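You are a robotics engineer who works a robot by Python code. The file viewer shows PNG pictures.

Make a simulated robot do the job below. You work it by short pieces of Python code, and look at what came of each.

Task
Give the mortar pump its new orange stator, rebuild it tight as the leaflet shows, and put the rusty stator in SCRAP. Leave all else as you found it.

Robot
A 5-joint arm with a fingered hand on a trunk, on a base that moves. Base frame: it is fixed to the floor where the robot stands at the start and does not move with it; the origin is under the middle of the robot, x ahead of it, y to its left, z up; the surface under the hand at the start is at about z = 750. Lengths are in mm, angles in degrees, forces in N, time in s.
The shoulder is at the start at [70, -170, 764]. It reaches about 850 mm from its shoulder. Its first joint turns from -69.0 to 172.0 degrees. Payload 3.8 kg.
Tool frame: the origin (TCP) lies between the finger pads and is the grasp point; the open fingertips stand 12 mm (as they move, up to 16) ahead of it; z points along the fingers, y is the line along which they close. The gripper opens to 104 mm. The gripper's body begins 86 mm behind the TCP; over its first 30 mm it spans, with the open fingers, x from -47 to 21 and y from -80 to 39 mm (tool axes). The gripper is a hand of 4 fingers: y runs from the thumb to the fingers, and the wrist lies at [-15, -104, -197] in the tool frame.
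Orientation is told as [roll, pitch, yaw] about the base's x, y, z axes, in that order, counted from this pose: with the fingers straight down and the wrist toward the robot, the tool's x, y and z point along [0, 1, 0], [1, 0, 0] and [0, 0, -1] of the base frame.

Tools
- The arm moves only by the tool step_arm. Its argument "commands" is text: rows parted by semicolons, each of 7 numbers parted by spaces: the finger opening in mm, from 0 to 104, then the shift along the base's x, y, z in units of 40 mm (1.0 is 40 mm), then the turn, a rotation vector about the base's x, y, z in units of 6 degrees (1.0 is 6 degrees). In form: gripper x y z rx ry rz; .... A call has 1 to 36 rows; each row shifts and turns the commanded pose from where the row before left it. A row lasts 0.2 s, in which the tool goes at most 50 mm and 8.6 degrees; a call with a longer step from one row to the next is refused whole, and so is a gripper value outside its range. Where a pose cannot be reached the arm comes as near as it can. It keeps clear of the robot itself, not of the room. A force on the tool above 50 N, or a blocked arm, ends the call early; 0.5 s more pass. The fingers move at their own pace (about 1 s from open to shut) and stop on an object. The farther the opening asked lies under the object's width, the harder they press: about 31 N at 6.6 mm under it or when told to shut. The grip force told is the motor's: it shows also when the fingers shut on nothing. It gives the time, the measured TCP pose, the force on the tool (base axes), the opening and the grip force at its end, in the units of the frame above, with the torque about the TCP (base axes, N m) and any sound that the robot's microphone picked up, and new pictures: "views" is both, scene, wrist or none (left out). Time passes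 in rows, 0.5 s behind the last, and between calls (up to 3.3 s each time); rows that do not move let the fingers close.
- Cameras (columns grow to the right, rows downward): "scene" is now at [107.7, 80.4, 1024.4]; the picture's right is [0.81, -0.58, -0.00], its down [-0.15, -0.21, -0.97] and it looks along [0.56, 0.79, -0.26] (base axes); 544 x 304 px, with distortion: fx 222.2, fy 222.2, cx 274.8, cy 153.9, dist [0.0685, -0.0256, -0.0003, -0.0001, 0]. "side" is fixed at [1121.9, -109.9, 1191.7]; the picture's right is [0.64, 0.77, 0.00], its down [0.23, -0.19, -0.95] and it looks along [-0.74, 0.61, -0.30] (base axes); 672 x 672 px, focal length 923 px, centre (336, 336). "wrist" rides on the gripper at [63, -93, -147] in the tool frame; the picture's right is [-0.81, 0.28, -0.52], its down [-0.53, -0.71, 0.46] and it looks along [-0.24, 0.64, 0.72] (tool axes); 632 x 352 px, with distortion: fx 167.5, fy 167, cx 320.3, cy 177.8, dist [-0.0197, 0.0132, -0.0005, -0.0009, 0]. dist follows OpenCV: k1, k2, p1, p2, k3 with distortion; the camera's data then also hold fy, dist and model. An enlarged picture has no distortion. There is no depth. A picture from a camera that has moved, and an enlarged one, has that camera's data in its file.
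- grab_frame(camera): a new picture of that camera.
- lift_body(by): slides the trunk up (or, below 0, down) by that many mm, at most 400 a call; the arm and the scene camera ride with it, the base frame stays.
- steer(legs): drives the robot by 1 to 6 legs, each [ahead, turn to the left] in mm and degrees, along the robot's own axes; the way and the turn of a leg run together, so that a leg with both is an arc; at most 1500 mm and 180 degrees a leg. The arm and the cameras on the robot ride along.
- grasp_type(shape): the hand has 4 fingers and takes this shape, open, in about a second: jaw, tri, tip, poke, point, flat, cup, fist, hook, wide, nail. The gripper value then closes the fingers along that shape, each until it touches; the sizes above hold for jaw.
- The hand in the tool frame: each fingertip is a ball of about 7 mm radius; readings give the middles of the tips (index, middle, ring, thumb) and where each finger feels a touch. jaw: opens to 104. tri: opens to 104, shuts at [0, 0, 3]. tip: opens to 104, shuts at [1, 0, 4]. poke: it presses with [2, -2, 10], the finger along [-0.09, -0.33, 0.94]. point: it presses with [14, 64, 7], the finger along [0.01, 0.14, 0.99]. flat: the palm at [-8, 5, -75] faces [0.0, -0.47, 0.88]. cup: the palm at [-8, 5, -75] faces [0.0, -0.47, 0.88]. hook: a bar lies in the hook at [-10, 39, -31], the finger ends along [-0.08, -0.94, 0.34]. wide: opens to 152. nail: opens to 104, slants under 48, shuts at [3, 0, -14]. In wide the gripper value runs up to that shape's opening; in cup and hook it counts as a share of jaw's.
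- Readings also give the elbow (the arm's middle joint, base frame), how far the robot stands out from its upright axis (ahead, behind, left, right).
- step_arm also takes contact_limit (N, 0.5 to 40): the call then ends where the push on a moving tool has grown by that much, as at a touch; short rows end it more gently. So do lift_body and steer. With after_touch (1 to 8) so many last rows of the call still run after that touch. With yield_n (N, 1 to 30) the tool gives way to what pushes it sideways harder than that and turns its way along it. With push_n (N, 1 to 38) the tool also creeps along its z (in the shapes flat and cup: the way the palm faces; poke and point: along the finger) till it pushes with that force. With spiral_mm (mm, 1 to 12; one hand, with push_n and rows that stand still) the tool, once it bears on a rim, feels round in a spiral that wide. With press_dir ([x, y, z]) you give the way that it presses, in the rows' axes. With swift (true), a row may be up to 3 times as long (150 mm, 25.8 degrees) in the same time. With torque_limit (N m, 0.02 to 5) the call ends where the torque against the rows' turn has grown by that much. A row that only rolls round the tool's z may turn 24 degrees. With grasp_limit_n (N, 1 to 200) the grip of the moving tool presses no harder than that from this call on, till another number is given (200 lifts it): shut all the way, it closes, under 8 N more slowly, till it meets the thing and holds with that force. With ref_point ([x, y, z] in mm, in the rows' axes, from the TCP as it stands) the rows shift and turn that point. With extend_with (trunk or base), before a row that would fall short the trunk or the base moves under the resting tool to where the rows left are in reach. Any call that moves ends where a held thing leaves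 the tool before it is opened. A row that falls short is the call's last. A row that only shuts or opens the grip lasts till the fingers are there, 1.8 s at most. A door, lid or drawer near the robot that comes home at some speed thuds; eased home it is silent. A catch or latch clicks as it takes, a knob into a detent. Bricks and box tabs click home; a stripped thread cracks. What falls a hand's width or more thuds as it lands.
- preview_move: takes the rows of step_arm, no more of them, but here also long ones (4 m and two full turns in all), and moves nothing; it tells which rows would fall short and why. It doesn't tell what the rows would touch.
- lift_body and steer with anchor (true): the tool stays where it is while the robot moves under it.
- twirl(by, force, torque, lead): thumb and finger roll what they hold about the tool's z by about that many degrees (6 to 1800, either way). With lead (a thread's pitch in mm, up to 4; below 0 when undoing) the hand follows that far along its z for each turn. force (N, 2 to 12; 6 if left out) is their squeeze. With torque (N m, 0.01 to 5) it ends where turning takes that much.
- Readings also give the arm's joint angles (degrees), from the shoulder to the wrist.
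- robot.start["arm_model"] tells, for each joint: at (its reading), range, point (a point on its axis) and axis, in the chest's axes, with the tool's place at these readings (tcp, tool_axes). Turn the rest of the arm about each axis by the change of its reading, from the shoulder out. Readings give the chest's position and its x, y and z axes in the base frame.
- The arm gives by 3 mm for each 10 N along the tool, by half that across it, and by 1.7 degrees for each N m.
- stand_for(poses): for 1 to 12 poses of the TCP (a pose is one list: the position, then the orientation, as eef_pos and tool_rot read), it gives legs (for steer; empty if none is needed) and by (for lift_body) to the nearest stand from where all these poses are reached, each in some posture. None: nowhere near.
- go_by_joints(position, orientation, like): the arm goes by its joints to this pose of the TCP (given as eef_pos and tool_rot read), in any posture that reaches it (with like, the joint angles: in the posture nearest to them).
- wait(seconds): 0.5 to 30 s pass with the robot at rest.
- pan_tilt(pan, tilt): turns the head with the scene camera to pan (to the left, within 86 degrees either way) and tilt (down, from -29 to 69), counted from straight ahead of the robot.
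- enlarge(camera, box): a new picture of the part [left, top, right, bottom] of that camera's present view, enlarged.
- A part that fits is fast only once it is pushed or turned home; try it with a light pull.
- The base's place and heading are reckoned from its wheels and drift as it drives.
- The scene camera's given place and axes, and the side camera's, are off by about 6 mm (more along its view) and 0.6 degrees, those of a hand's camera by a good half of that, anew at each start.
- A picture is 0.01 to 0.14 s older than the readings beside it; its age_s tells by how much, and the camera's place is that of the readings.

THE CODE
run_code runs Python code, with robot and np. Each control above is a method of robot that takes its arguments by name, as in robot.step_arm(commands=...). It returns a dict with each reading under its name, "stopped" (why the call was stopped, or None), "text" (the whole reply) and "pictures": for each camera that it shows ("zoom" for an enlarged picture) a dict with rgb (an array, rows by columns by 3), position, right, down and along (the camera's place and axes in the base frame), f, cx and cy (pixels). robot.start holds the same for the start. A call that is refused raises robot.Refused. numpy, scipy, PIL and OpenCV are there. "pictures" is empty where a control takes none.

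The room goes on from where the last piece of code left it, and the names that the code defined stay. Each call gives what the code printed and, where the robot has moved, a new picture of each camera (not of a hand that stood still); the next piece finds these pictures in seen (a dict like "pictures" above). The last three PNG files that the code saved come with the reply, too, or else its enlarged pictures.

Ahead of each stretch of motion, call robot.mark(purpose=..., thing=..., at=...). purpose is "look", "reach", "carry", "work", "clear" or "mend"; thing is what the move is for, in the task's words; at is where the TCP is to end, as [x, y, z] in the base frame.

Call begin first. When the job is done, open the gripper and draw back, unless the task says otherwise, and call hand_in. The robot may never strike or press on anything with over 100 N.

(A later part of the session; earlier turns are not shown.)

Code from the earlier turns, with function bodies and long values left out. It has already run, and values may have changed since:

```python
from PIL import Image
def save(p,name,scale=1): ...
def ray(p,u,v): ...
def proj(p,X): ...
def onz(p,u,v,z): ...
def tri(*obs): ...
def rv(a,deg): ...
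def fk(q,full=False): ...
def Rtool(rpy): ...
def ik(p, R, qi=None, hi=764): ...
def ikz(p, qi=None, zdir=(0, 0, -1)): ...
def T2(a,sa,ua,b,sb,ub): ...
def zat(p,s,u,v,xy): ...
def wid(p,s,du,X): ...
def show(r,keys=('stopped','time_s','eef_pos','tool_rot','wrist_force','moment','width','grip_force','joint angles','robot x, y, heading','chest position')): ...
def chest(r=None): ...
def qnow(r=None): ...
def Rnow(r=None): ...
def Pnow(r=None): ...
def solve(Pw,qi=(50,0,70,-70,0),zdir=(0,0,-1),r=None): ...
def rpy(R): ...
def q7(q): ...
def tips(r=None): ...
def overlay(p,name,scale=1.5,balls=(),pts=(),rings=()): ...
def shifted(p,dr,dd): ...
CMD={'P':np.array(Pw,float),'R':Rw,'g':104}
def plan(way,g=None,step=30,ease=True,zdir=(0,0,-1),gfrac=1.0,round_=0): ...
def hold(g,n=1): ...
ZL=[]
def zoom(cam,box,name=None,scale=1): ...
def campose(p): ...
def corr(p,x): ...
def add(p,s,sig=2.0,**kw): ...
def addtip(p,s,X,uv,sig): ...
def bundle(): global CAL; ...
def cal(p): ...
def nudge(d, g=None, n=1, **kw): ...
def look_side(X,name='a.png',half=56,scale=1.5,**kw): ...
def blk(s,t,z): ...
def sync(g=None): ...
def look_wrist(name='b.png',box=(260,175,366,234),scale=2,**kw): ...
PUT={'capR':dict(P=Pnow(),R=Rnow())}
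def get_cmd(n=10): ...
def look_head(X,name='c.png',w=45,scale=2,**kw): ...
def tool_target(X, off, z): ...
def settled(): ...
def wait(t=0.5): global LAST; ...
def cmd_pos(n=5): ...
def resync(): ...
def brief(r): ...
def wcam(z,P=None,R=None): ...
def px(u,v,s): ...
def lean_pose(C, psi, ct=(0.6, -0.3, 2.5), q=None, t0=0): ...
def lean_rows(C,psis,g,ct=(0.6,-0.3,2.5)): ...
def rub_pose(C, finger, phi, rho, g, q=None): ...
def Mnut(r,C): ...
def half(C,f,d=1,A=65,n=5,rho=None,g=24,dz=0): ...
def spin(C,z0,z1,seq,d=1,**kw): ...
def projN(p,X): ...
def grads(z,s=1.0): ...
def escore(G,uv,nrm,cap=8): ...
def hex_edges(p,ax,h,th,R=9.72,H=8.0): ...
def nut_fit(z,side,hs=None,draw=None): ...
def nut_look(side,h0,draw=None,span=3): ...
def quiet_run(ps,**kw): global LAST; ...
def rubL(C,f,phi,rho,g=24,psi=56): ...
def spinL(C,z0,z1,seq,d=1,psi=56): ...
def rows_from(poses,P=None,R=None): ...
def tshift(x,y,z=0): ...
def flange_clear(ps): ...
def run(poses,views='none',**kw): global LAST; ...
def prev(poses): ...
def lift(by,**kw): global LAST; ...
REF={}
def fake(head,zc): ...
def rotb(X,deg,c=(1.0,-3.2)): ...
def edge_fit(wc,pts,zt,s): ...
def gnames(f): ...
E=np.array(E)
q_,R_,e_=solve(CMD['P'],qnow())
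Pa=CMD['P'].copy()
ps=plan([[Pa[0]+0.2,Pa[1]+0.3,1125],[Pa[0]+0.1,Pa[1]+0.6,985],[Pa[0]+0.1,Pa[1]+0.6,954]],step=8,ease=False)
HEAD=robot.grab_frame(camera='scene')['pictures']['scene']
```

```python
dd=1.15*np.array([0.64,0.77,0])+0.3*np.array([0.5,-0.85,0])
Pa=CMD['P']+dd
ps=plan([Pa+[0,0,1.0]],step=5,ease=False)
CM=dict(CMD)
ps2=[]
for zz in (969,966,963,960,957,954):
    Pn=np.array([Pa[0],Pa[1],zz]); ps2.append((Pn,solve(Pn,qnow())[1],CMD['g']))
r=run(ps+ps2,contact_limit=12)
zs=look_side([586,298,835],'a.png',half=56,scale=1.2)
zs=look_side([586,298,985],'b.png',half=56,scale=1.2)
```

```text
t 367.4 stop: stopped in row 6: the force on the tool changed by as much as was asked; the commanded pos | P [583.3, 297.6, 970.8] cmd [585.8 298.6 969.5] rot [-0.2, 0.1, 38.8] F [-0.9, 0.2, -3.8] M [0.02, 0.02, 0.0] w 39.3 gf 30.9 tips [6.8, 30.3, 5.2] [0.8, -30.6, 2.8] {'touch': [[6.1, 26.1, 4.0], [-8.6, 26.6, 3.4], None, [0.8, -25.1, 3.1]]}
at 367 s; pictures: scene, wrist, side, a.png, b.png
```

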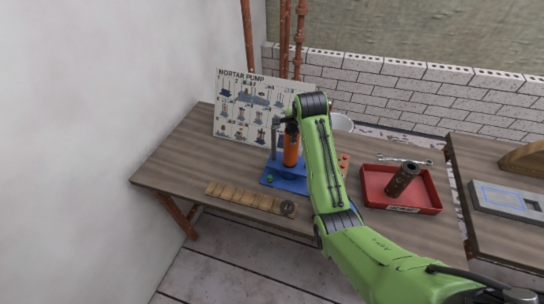

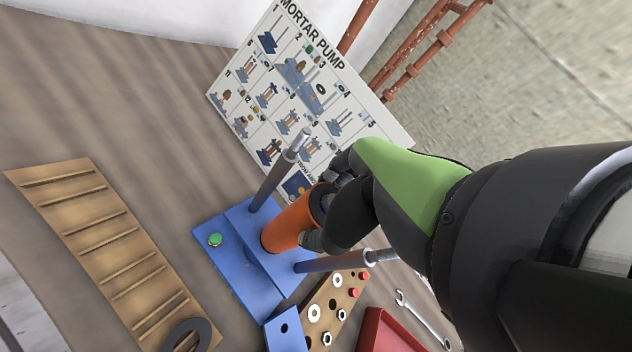

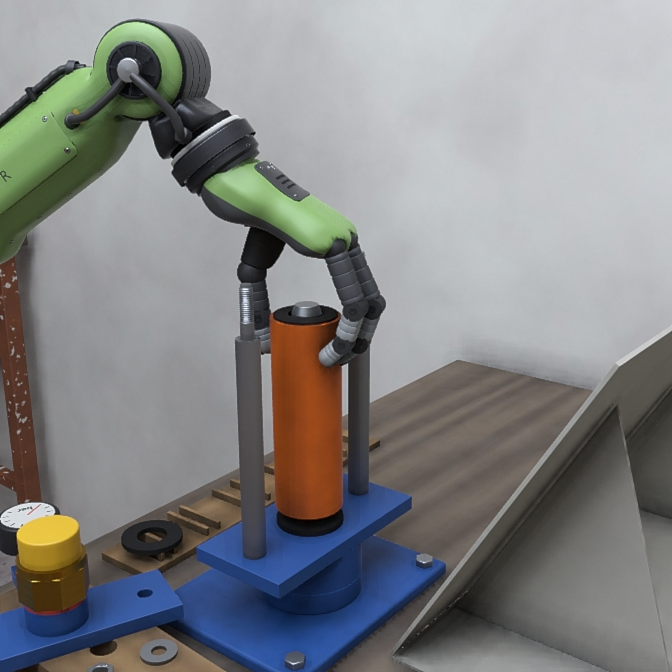

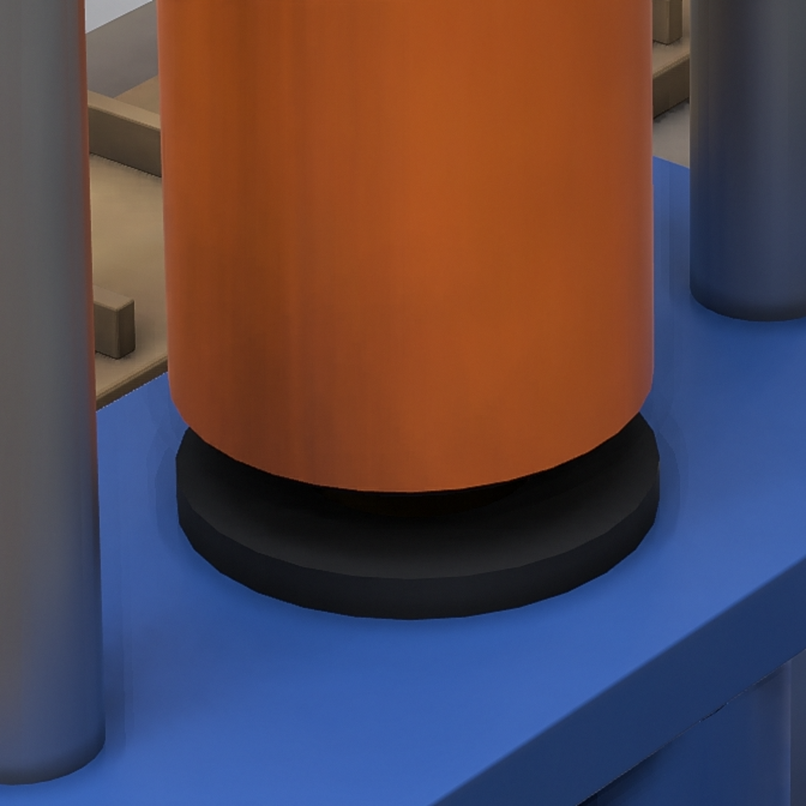

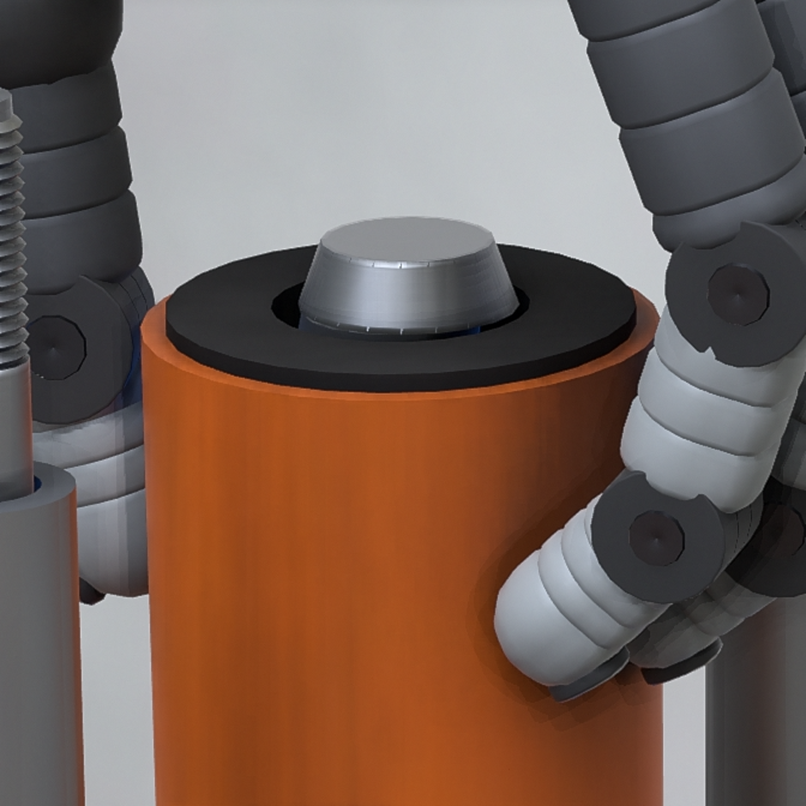

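```python
HEAD=robot.grab_frame(camera='scene')['pictures']['scene']; HEAD['cam']='scene'
zh=look_head([586,298,835],'c.png',w=45,scale=3)
zsf=look_side([586,298,835],None,half=56)
im=Image.open('c.png').crop((560,220,1060,640)).resize((1000,840),Image.LANCZOS); im=Image.fromarray(np.clip((np.asarray(im)/255.)**0.6*255,0,255).astype('uint8')); im.save('c.png')
im=Image.fromarray(np.clip((zsf['rgb']/255.)**0.5*255,0,255).astype('uint8')).resize((1008,1008),Image.LANCZOS); im.save('a.png')
im=Image.fromarray(np.clip((REF['pump']['rgb']/255.)**0.6*255,0,255).astype('uint8')).crop((206,139,286,219)).resize((880,880),Image.LANCZOS); im.save('b.png')
```

```text
at 367 s; pictures: c.png, a.png, b.png
```

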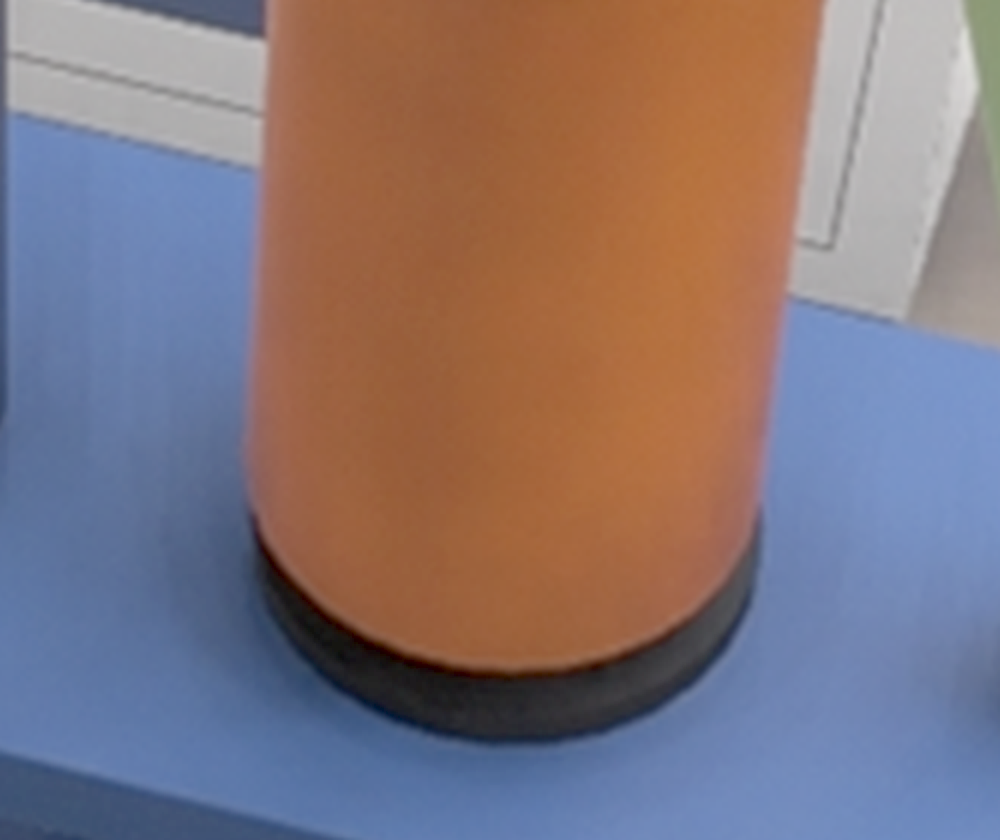

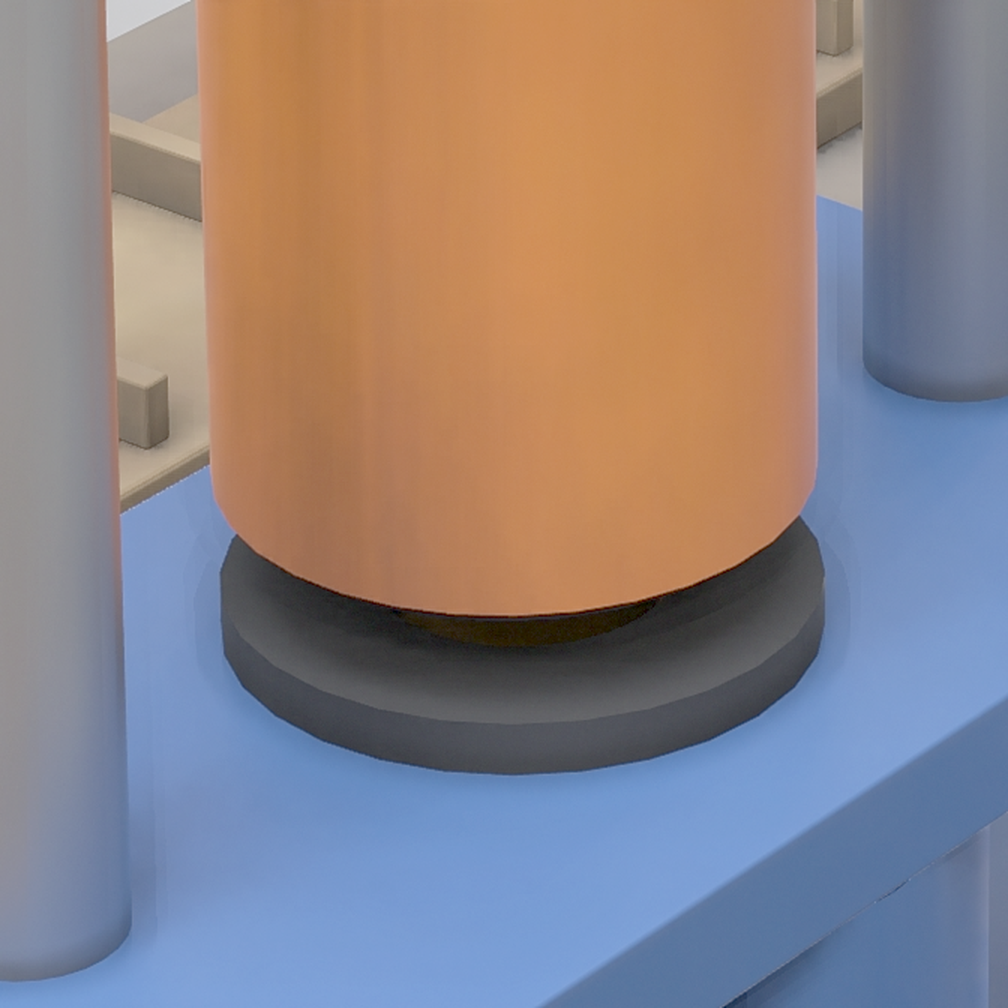

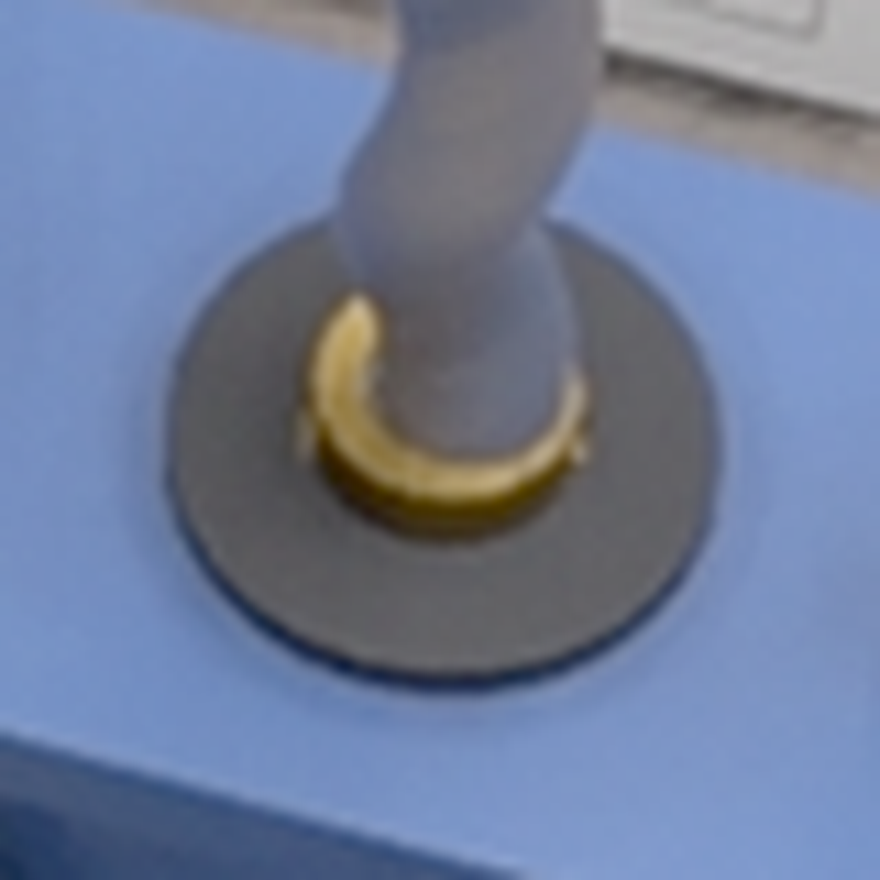

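```python
run(plan([[586.4,297.9,974]],step=5,ease=False))
HEAD=robot.grab_frame(camera='scene')['pictures']['scene']; HEAD['cam']='scene'
zh=look_head([586,298,835],'c.png',w=45,scale=3)
zsf=look_side([586,298,835],None,half=56)
im=Image.open('c.png').crop((560,220,1060,640)).resize((1000,840),Image.LANCZOS); im=Image.fromarray(np.clip((np.asarray(im)/255.)**0.6*255,0,255).astype('uint8')); im.save('c.png')
im=Image.fromarray(np.clip((zsf['rgb']/255.)**0.5*255,0,255).astype('uint8')).resize((1008,1008),Image.LANCZOS); im.save('a.png')
zs=look_side([586,298,985],'b.png',half=56,scale=1.2)
```

```text
t 368.3 stop:  | P [584.4, 298.1, 973.7] cmd [586.4 297.9 974. ] rot [0.1, 0.2, 38.3] F [0.7, -0.5, -7.7] M [0.0, 0.0, -0.01] w 39.4 gf 30.8 tips [6.8, 30.3, 5.2] [0.8, -30.6, 2.8] {'touch': [[5.4, 25.9, 4.3], [-8.6, 25.9, 3.8], None, [1.4, -26.5, 2.4]]}
at 368 s; pictures: scene, wrist, side, c.png, a.png, b.png
```

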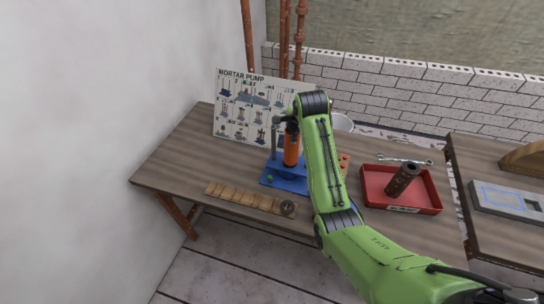

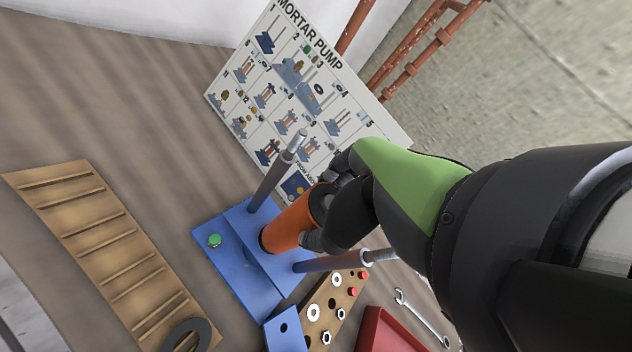

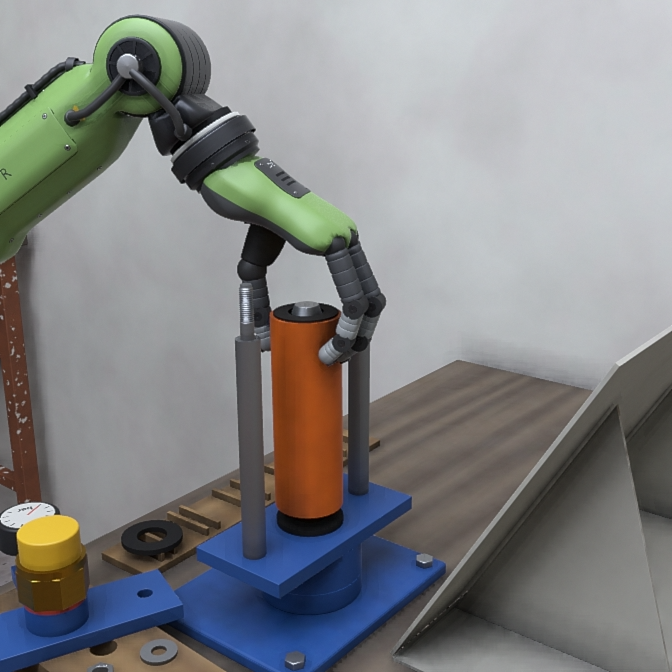

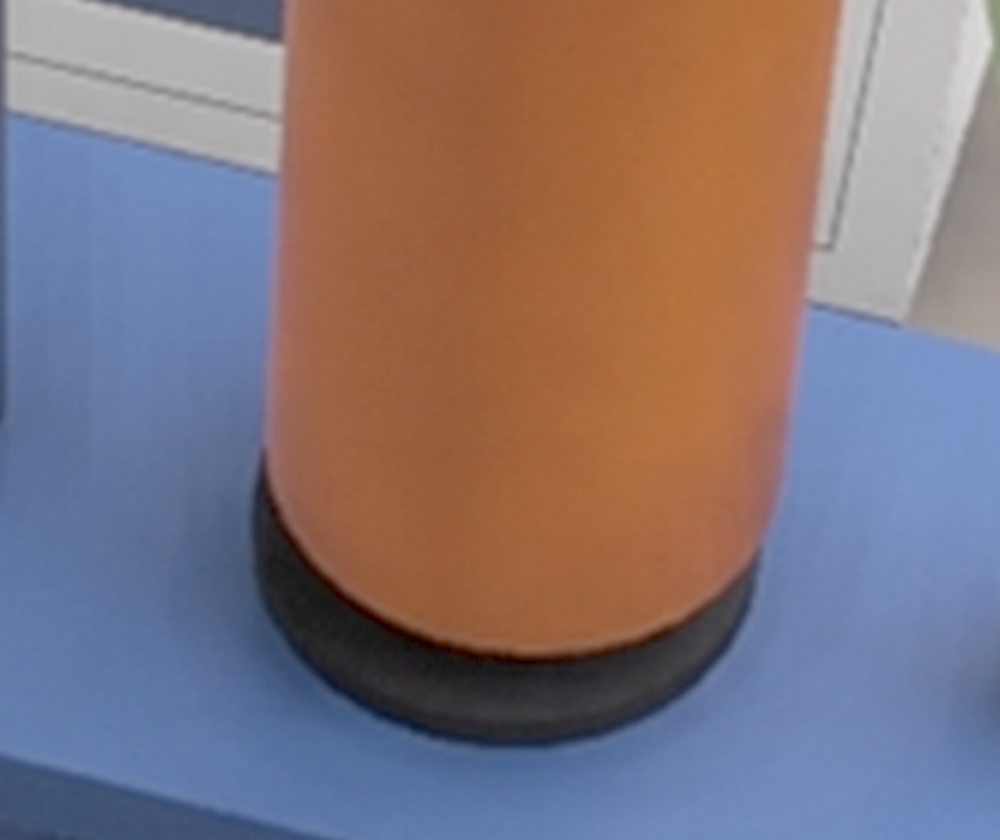

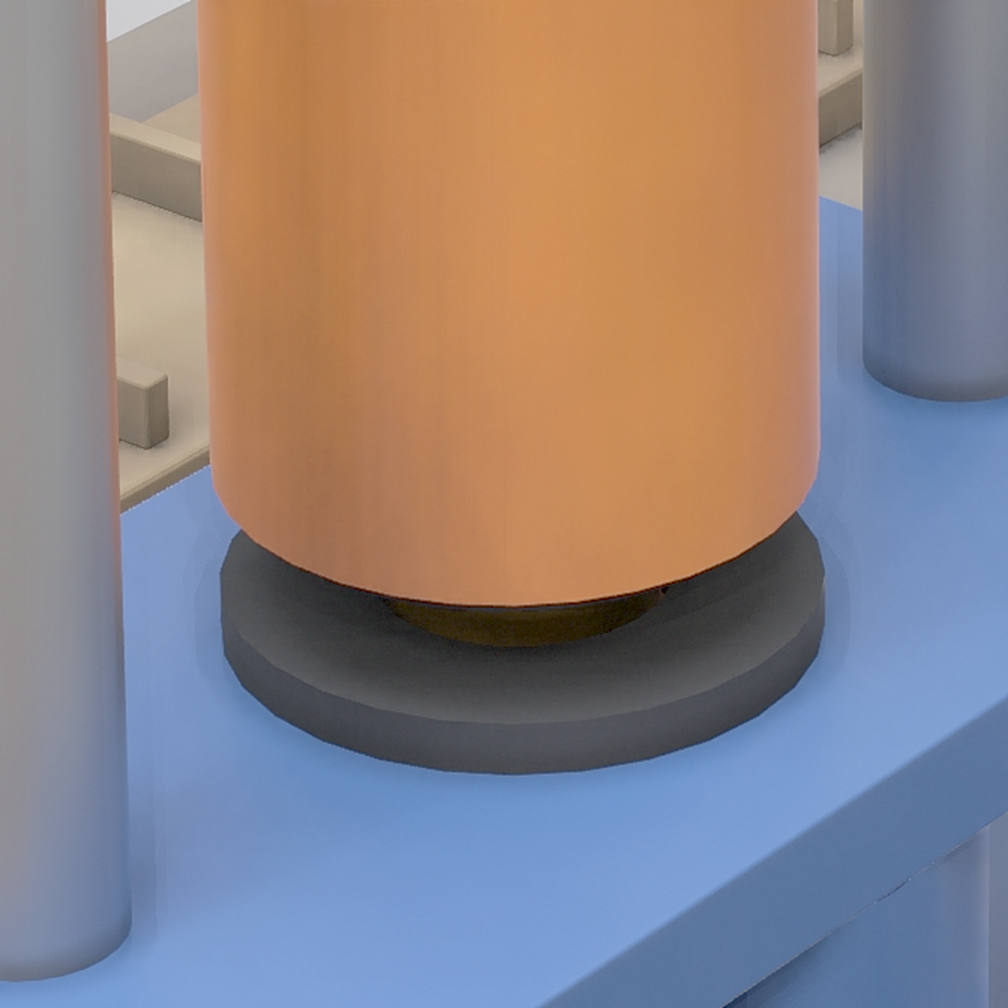

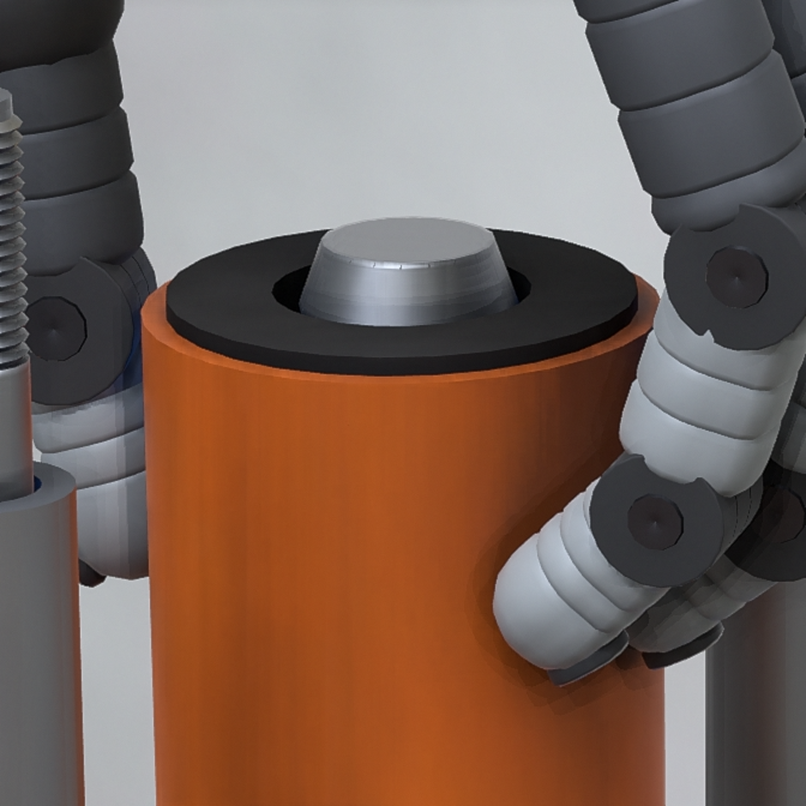

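```python
Pa=CMD['P']+[-0.4,1.1,0]
ps=plan([Pa],step=5,ease=False)*2
ps2=[]
for zz in (972,970,968,965,962,959,956,953):
    Pn=np.array([Pa[0],Pa[1],zz]); ps2.append((Pn,solve(Pn,qnow())[1],CMD['g']))
r=run(ps+ps2,contact_limit=12)
def footpics():
    global HEAD
    HEAD=robot.grab_frame(camera='scene')['pictures']['scene']; HEAD['cam']='scene'
    zh=look_head([586,298,835],'c.png',w=45,scale=3)
    zsf=look_side([586,298,835],None,half=56)
    im=Image.open('c.png').crop((560,220,1060,640)).resize((1000,840),Image.LANCZOS); im=Image.fromarray(np.clip((np.asarray(im)/255.)**0.6*255,0,255).astype('uint8')); im.save('c.png')
    im=Image.fromarray(np.clip((zsf['rgb']/255.)**0.5*255,0,255).astype('uint8')).resize((1008,1008),Image.LANCZOS); im.save('a.png')
    zs=look_side([586,298,985],'b.png',half=56,scale=1.2)
footpics()
```

```text
t 370.9 stop: stopped in row 10: the force on the tool changed by as much as was asked; the commanded po | P [585.0, 299.8, 963.9] cmd [586.1 299.1 961.4] rot [0.1, 0.1, 38.4] F [-0.2, 0.2, -3.5] M [0.0, -0.05, 0.0] w 39.0 gf 30.9 tips [6.8, 30.3, 5.2] [0.7, -30.2, 3.2] {'touch': [[5.4, 27.3, 4.2], [-9.7, 25.9, 3.5], None, [0.1, -25.7, 3.4]]}
at 371 s; pictures: scene, wrist, side, c.png, a.png, b.png
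```

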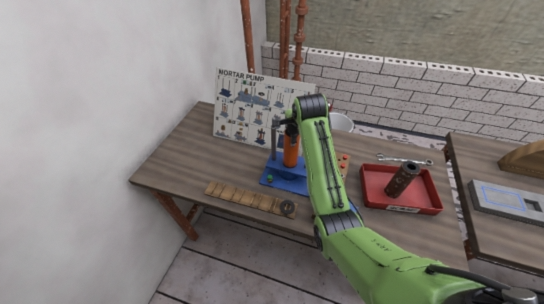

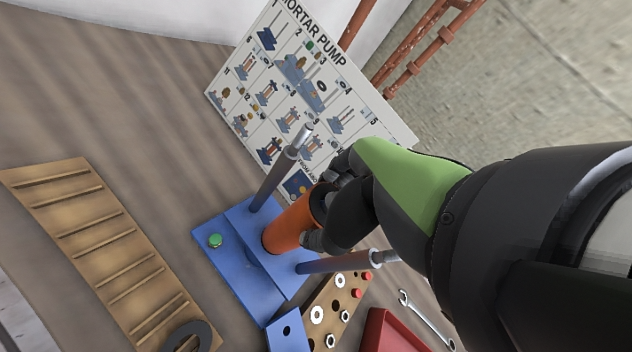

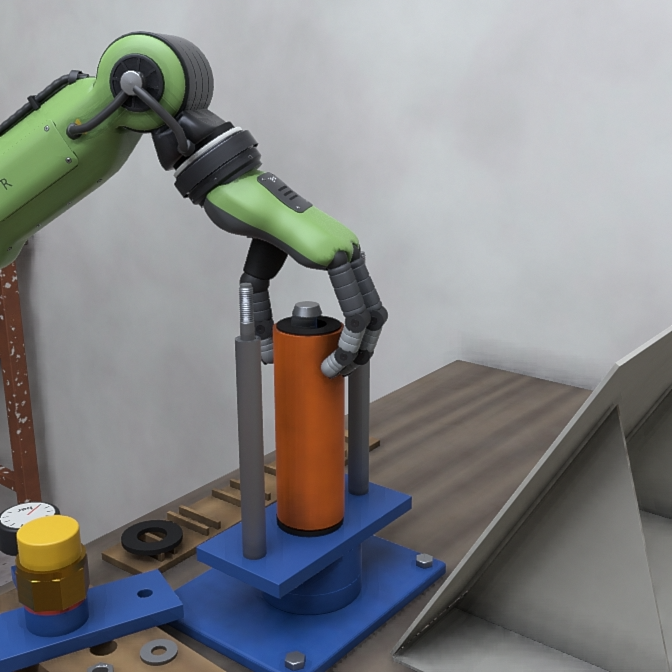

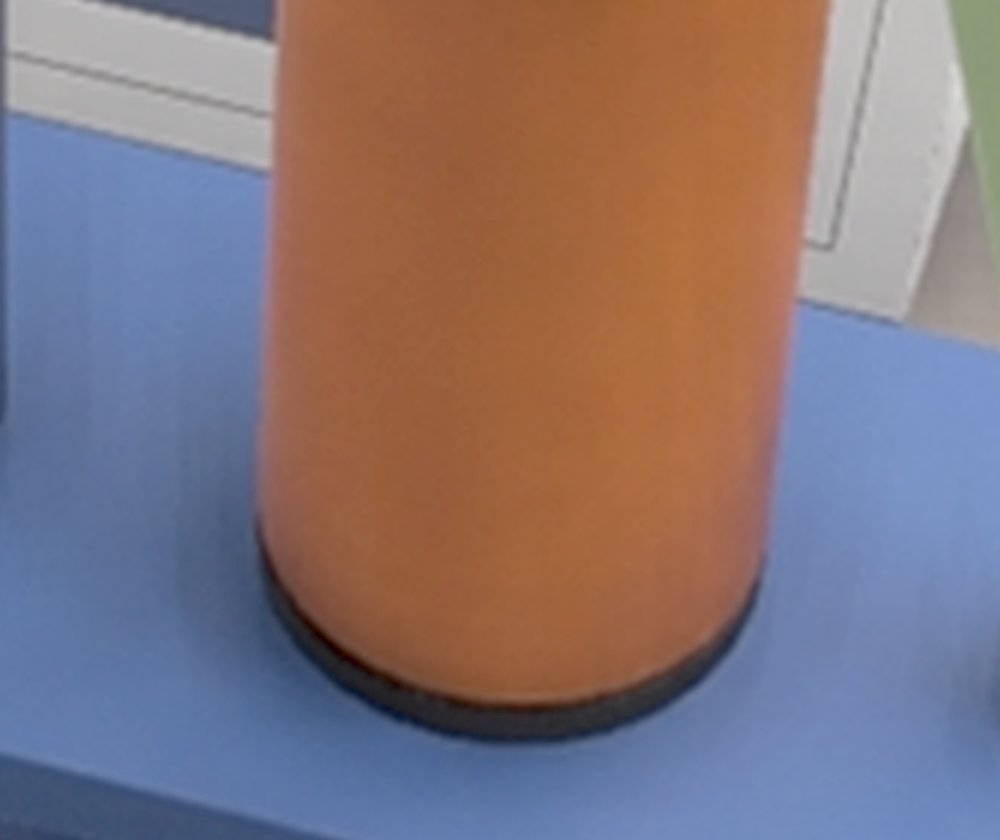

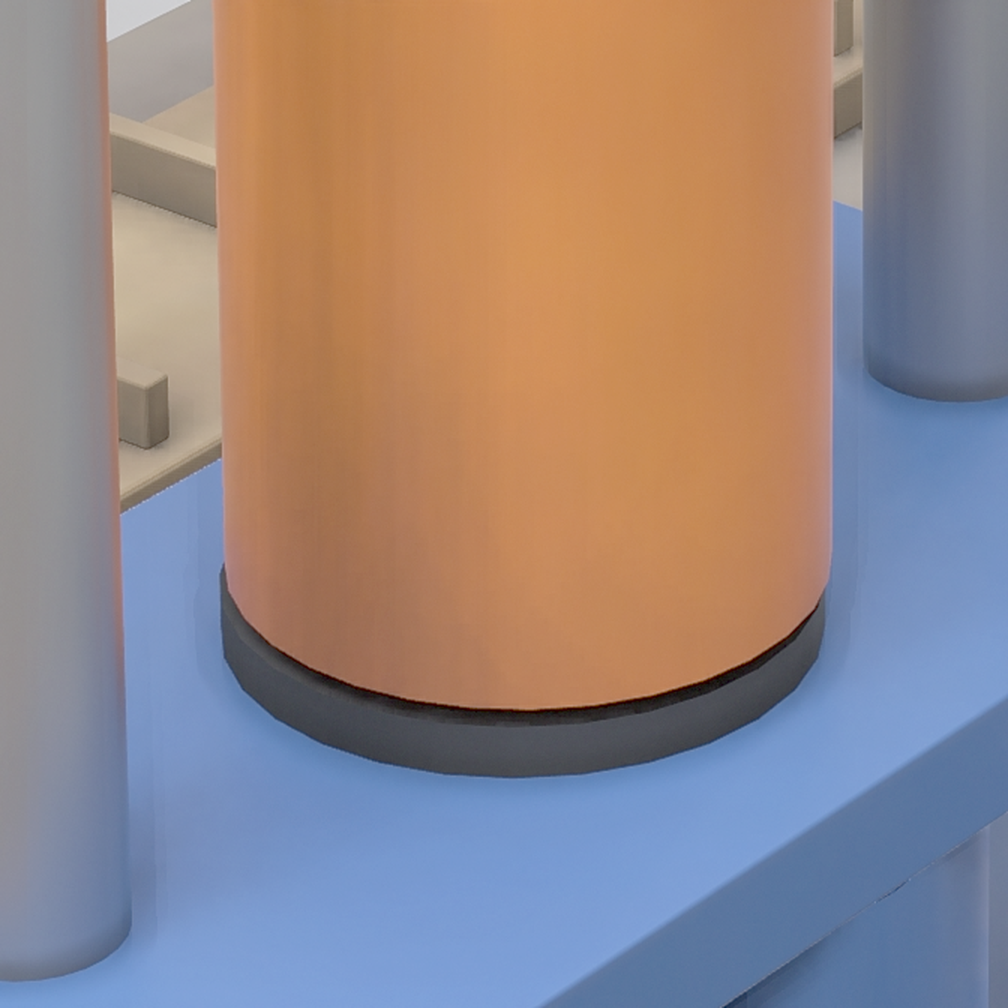

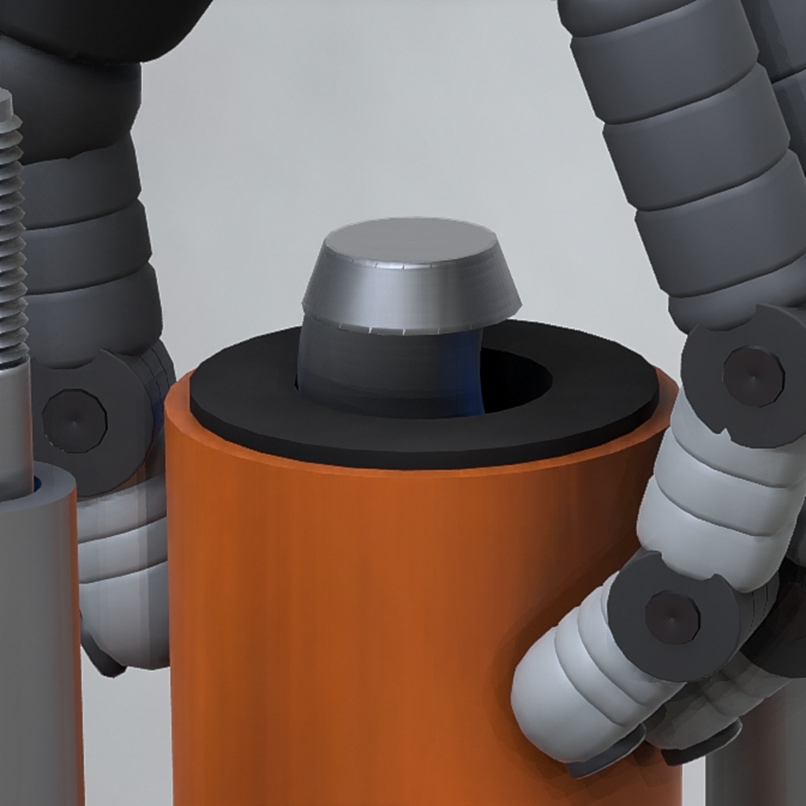

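```python
robot.mark(purpose='clear',thing='new orange stator',at=[586,299,1030])
run(hold(58,1)+hold(70,1))
print({k:(v.keys() if isinstance(v,dict) else type(v)) for k,v in PUT.items()})
Pa=CMD['P'].copy()
ps=plan([[Pa[0],Pa[1],1040],[520,280,1020],[452,234,880],[446,228.5,830]],g=70,step=36,round_=30)
for p in ps: print(p[0],end=' ')
print()
if prev(ps):
    robot.mark(purpose='reach',thing='upper gasket',at=[445.6,228.5,772])
    run(ps)
    r=robot.grasp_type(shape='tip'); LAST=r; CMD['g']=104; brief(r)
    zs=look_side([586,298,985],'b.png',half=56,scale=1.2)
    zw=look_wrist('a.png',[235,165,365,285],1.5)
```

```text
t 373.5 stop:  | P [586.0, 299.5, 962.2] cmd [586.1 299.1 961.4] rot [0.1, 0.0, 38.4] F [-0.4, 0.9, -0.5] M [-0.01, -0.04, 0.01] w 71.5 gf 0.2 tips [5.7, 41.2, 3.0] [0.6, -42.2, 2.7] {'mean force': [-0.22, 0.11, -0.56]}
{'capR': dict_keys(['P', 'R', 'view']), 'capL': dict_keys(['cmd', 'P', 'R', 'view']), 'nutR': dict_keys(['cmd', 'P', 'R', 'view']), 'nutL': dict_keys(['cmd', 'P', 'R', 'view']), 'wR': dict_keys(['cmd', 'P', 'R', 'view']), 'wL': dict_keys(['cmd', 'P', 'R', 'view']), 'fl': dict_keys(['cmd', 'P', 'R', 'view', 'view2']), 'gk': dict_keys(['cmd', 'P', 'R', 'view', 'side'])}
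[586.1 299.1 971.9] [586.1 299.1 986. ] [ 586.1  299.1 1006.6] [ 576.8  296.4 1031.5] [ 543.5  286.7 1026.8] [ 512.8  274.7 1003.3] [494.1 262.5 966.7] [476.9 250.8 931.2] [461.9 240.7 900.3] [452.6 234.1 874.3] [448.9 231.2 854.2] [447.2 229.6 840.3] [446.  228.5 830. ] 
every row is in reach
t 376.5 stop:  | P [445.5, 228.8, 830.0] cmd [446.  228.5 830. ] rot [0.0, -0.3, 46.4] F [0.2, 0.0, 0.8] M [-0.02, -0.01, 0.04] w 71.0 gf 0.1 tips [6.6, 42.2, 3.6] [0.6, -42.2, 2.7] {}
t 377.4 stop:  | P [445.6, 228.6, 830.2] cmd [446.  228.5 830. ] rot [0.0, -0.3, 46.4] F [-0.1, 0.3, -0.5] M [-0.01, -0.02, 0.01] w 91.4 gf 0.1 tips [0.6, 57.8, 2.1] [-0.7, -59.2, 1.5] {}
at 378 s; pictures: scene, wrist, side, b.png, a.png
```

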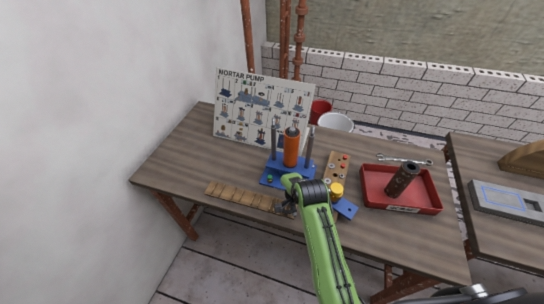

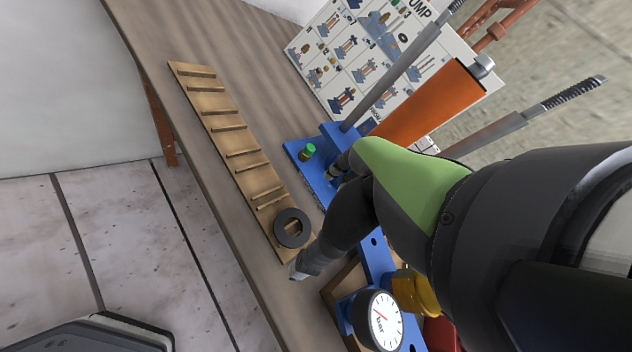

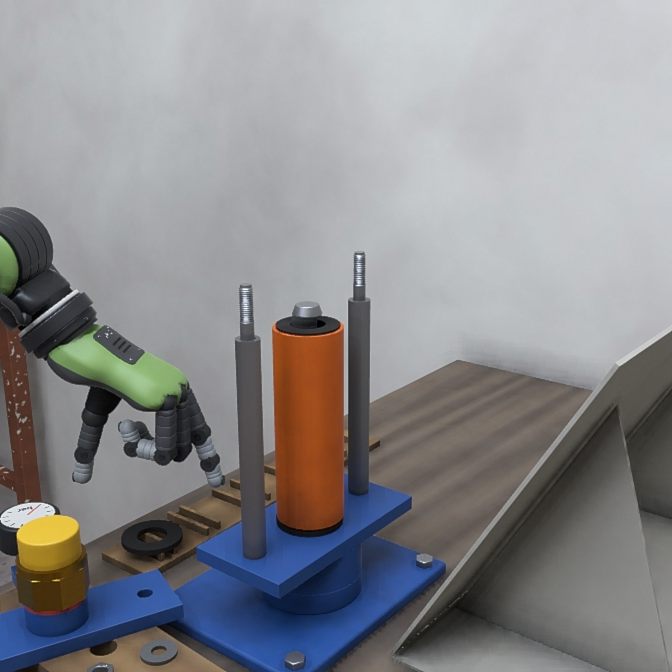

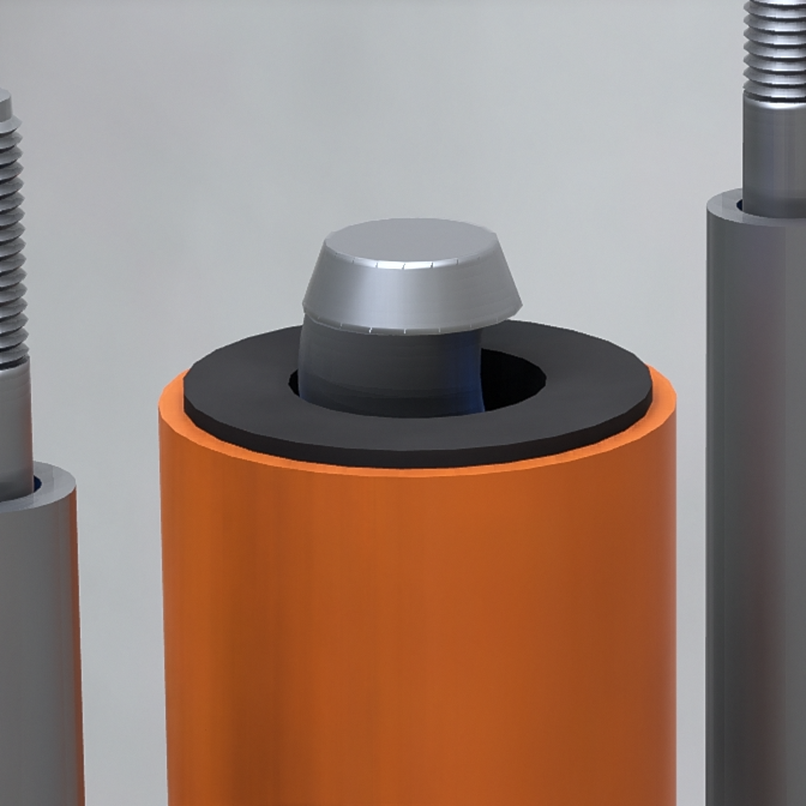

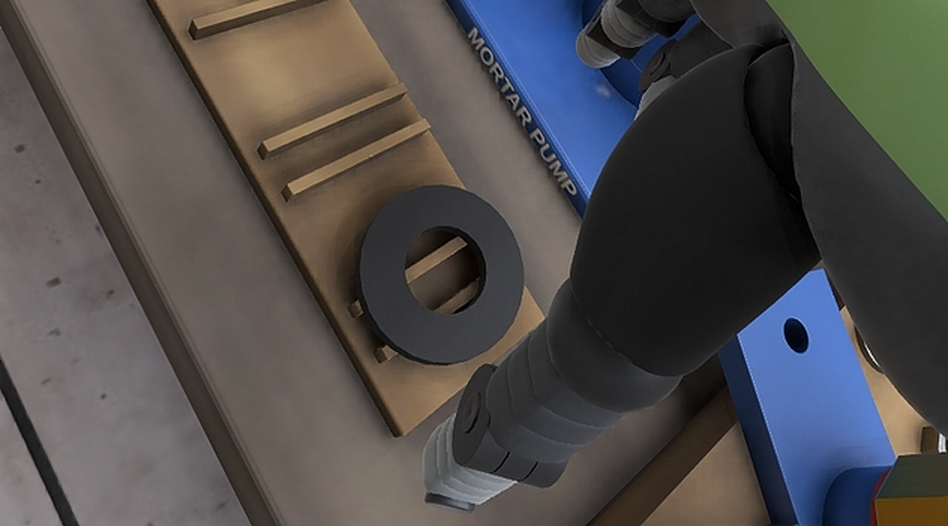

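```python
wc=wcam(zw)
for zt in (56,58,60):
    print(zt,edge_fit(wc,[(361,275),(443,185),(524,270),(440,362)],zt,1.5),edge_fit(wc,[(405,270),(446,227),(487,270),(447,315)],zt,1.5))
c_,_=edge_fit(wc,[(361,275),(443,185),(524,270),(440,362)],58,1.5)
XW=CMD['P']+CMD['R']@np.r_[c_,58]; print(XW)
print(PUT['gk']['cmd'],PUT['gk']['P'],rpy(PUT['gk']['R']))
o_=PUT['gk']['view']; overlay(wcam(o_),'b.png',1.5,rings=[((-1.5,0,-0.7),26),((-1.5,0,-0.7),12.85)])
overlay(wcam(zw,CMD['P'],CMD['R']),'a.png',1.5,rings=[(XW,26),(XW,12.85)])
print(o_['read']['fingertips'],o_['read'].get('touch'),o_['read']['width'])
save(PUT['gk']['side'],'c.png',1.2)
```

```text
56 (array([ 0.8, -2.6]), np.float64(26.43880241219898)) (array([ 0.7, -2.9]), np.float64(13.235723991568465))
58 (array([ 0.3, -1.7]), np.float64(26.6944124122206)) (array([ 0.2, -2.1]), np.float64(13.363686800058233))
60 (array([-0.3, -0.9]), np.float64(26.95002241224222)) (array([-0.4, -1.2]), np.float64(13.491649608547997))
[444.6 227.4 772. ]
[445.6 228.5 771.5] [446.8 228.2 771.8] [-0.   0.3 45.8]
[[-0.5, 30.0, 4.1], [-9.3, -3.0, -57.0], [-24.6, -4.8, -63.8], [0.7, -33.2, 3.9]] [[0.8, 25.3, 3.7], None, None, [0.6, -28.6, 2.6]] 47.2
at 378 s; pictures: b.png, a.png, c.png
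```

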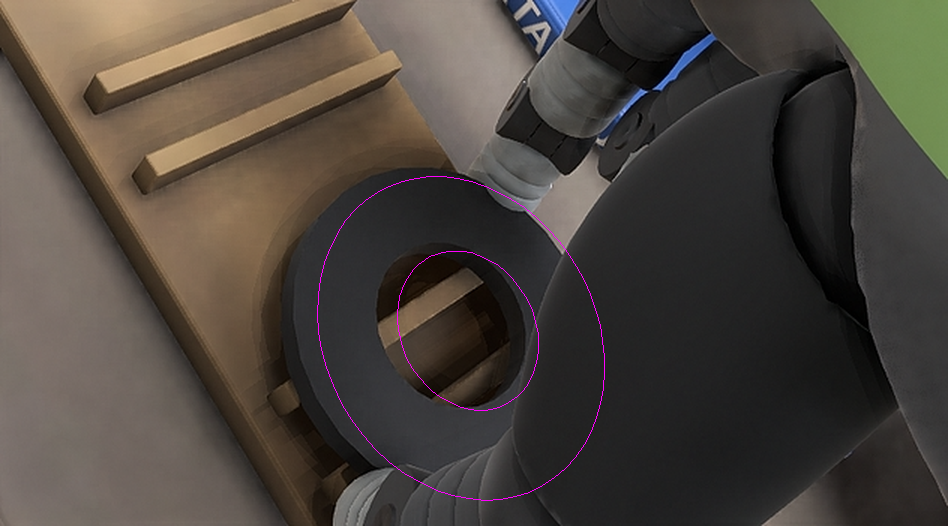

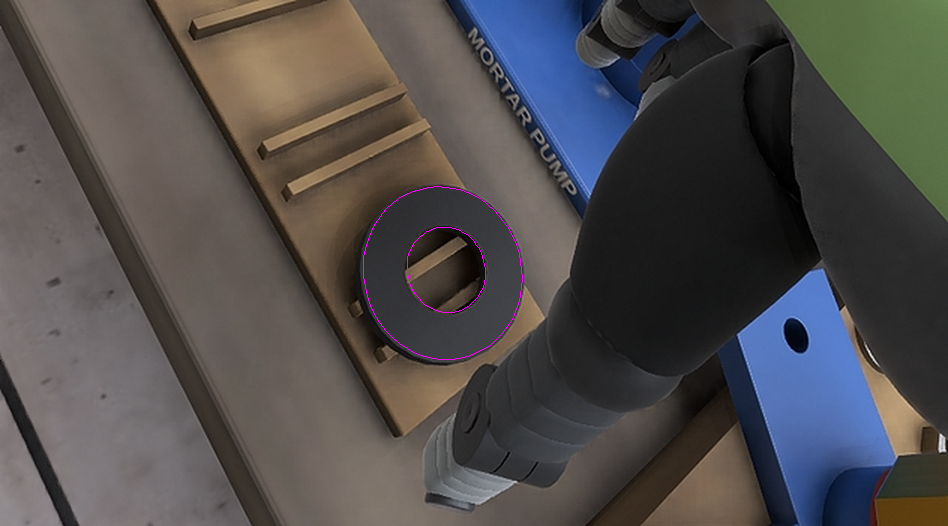

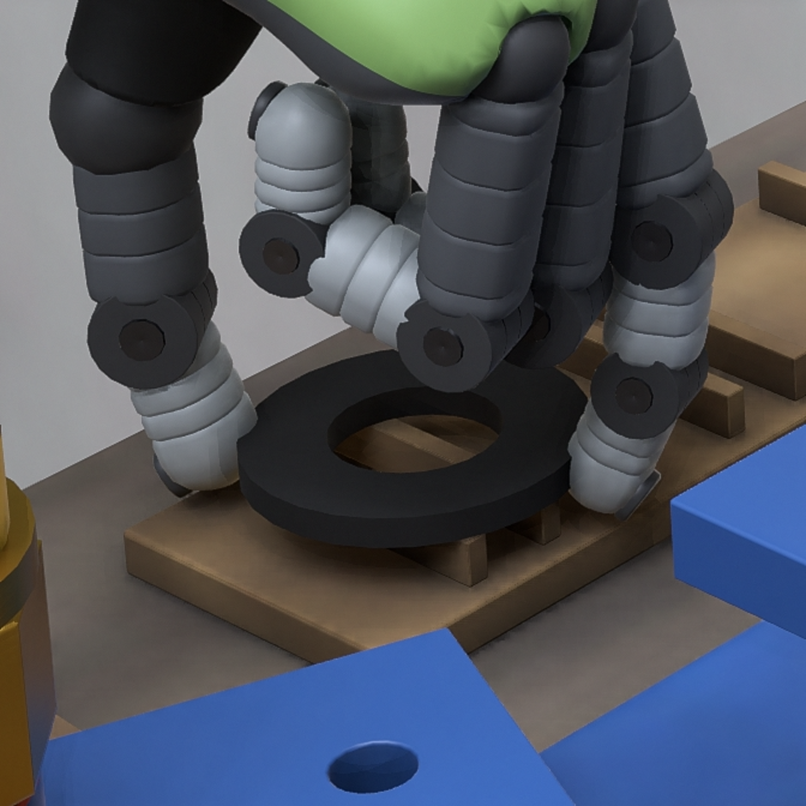

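```python
T=np.array([445.5,228.3,771.8])
run(plan([[T[0],T[1],786]],g=64,step=22))
zw=look_wrist('a.png',[260,175,366,264],1.5)
c_=CMD['R'].T@(XW-CMD['P']); print(c_)
overlay(wcam(zw),'a.png',1.5,rings=[(c_,26),(c_,13.2)])
zs=look_side([446,228,778],'c.png',half=56,scale=1.2)
```

```text
t 381.2 stop:  | P [445.9, 228.0, 786.1] cmd [445.5 228.3 786. ] rot [-0.2, -0.2, 46.2] F [0.4, -0.7, 0.8] M [-0.05, -0.02, 0.0] w 62.1 gf 0.0 tips [0.1, 36.6, 4.1] [0.4, -37.4, 3.0] {}
[ 0.  -1.2 14. ]
at 381 s; pictures: scene, wrist, side, a.png, c.png
```

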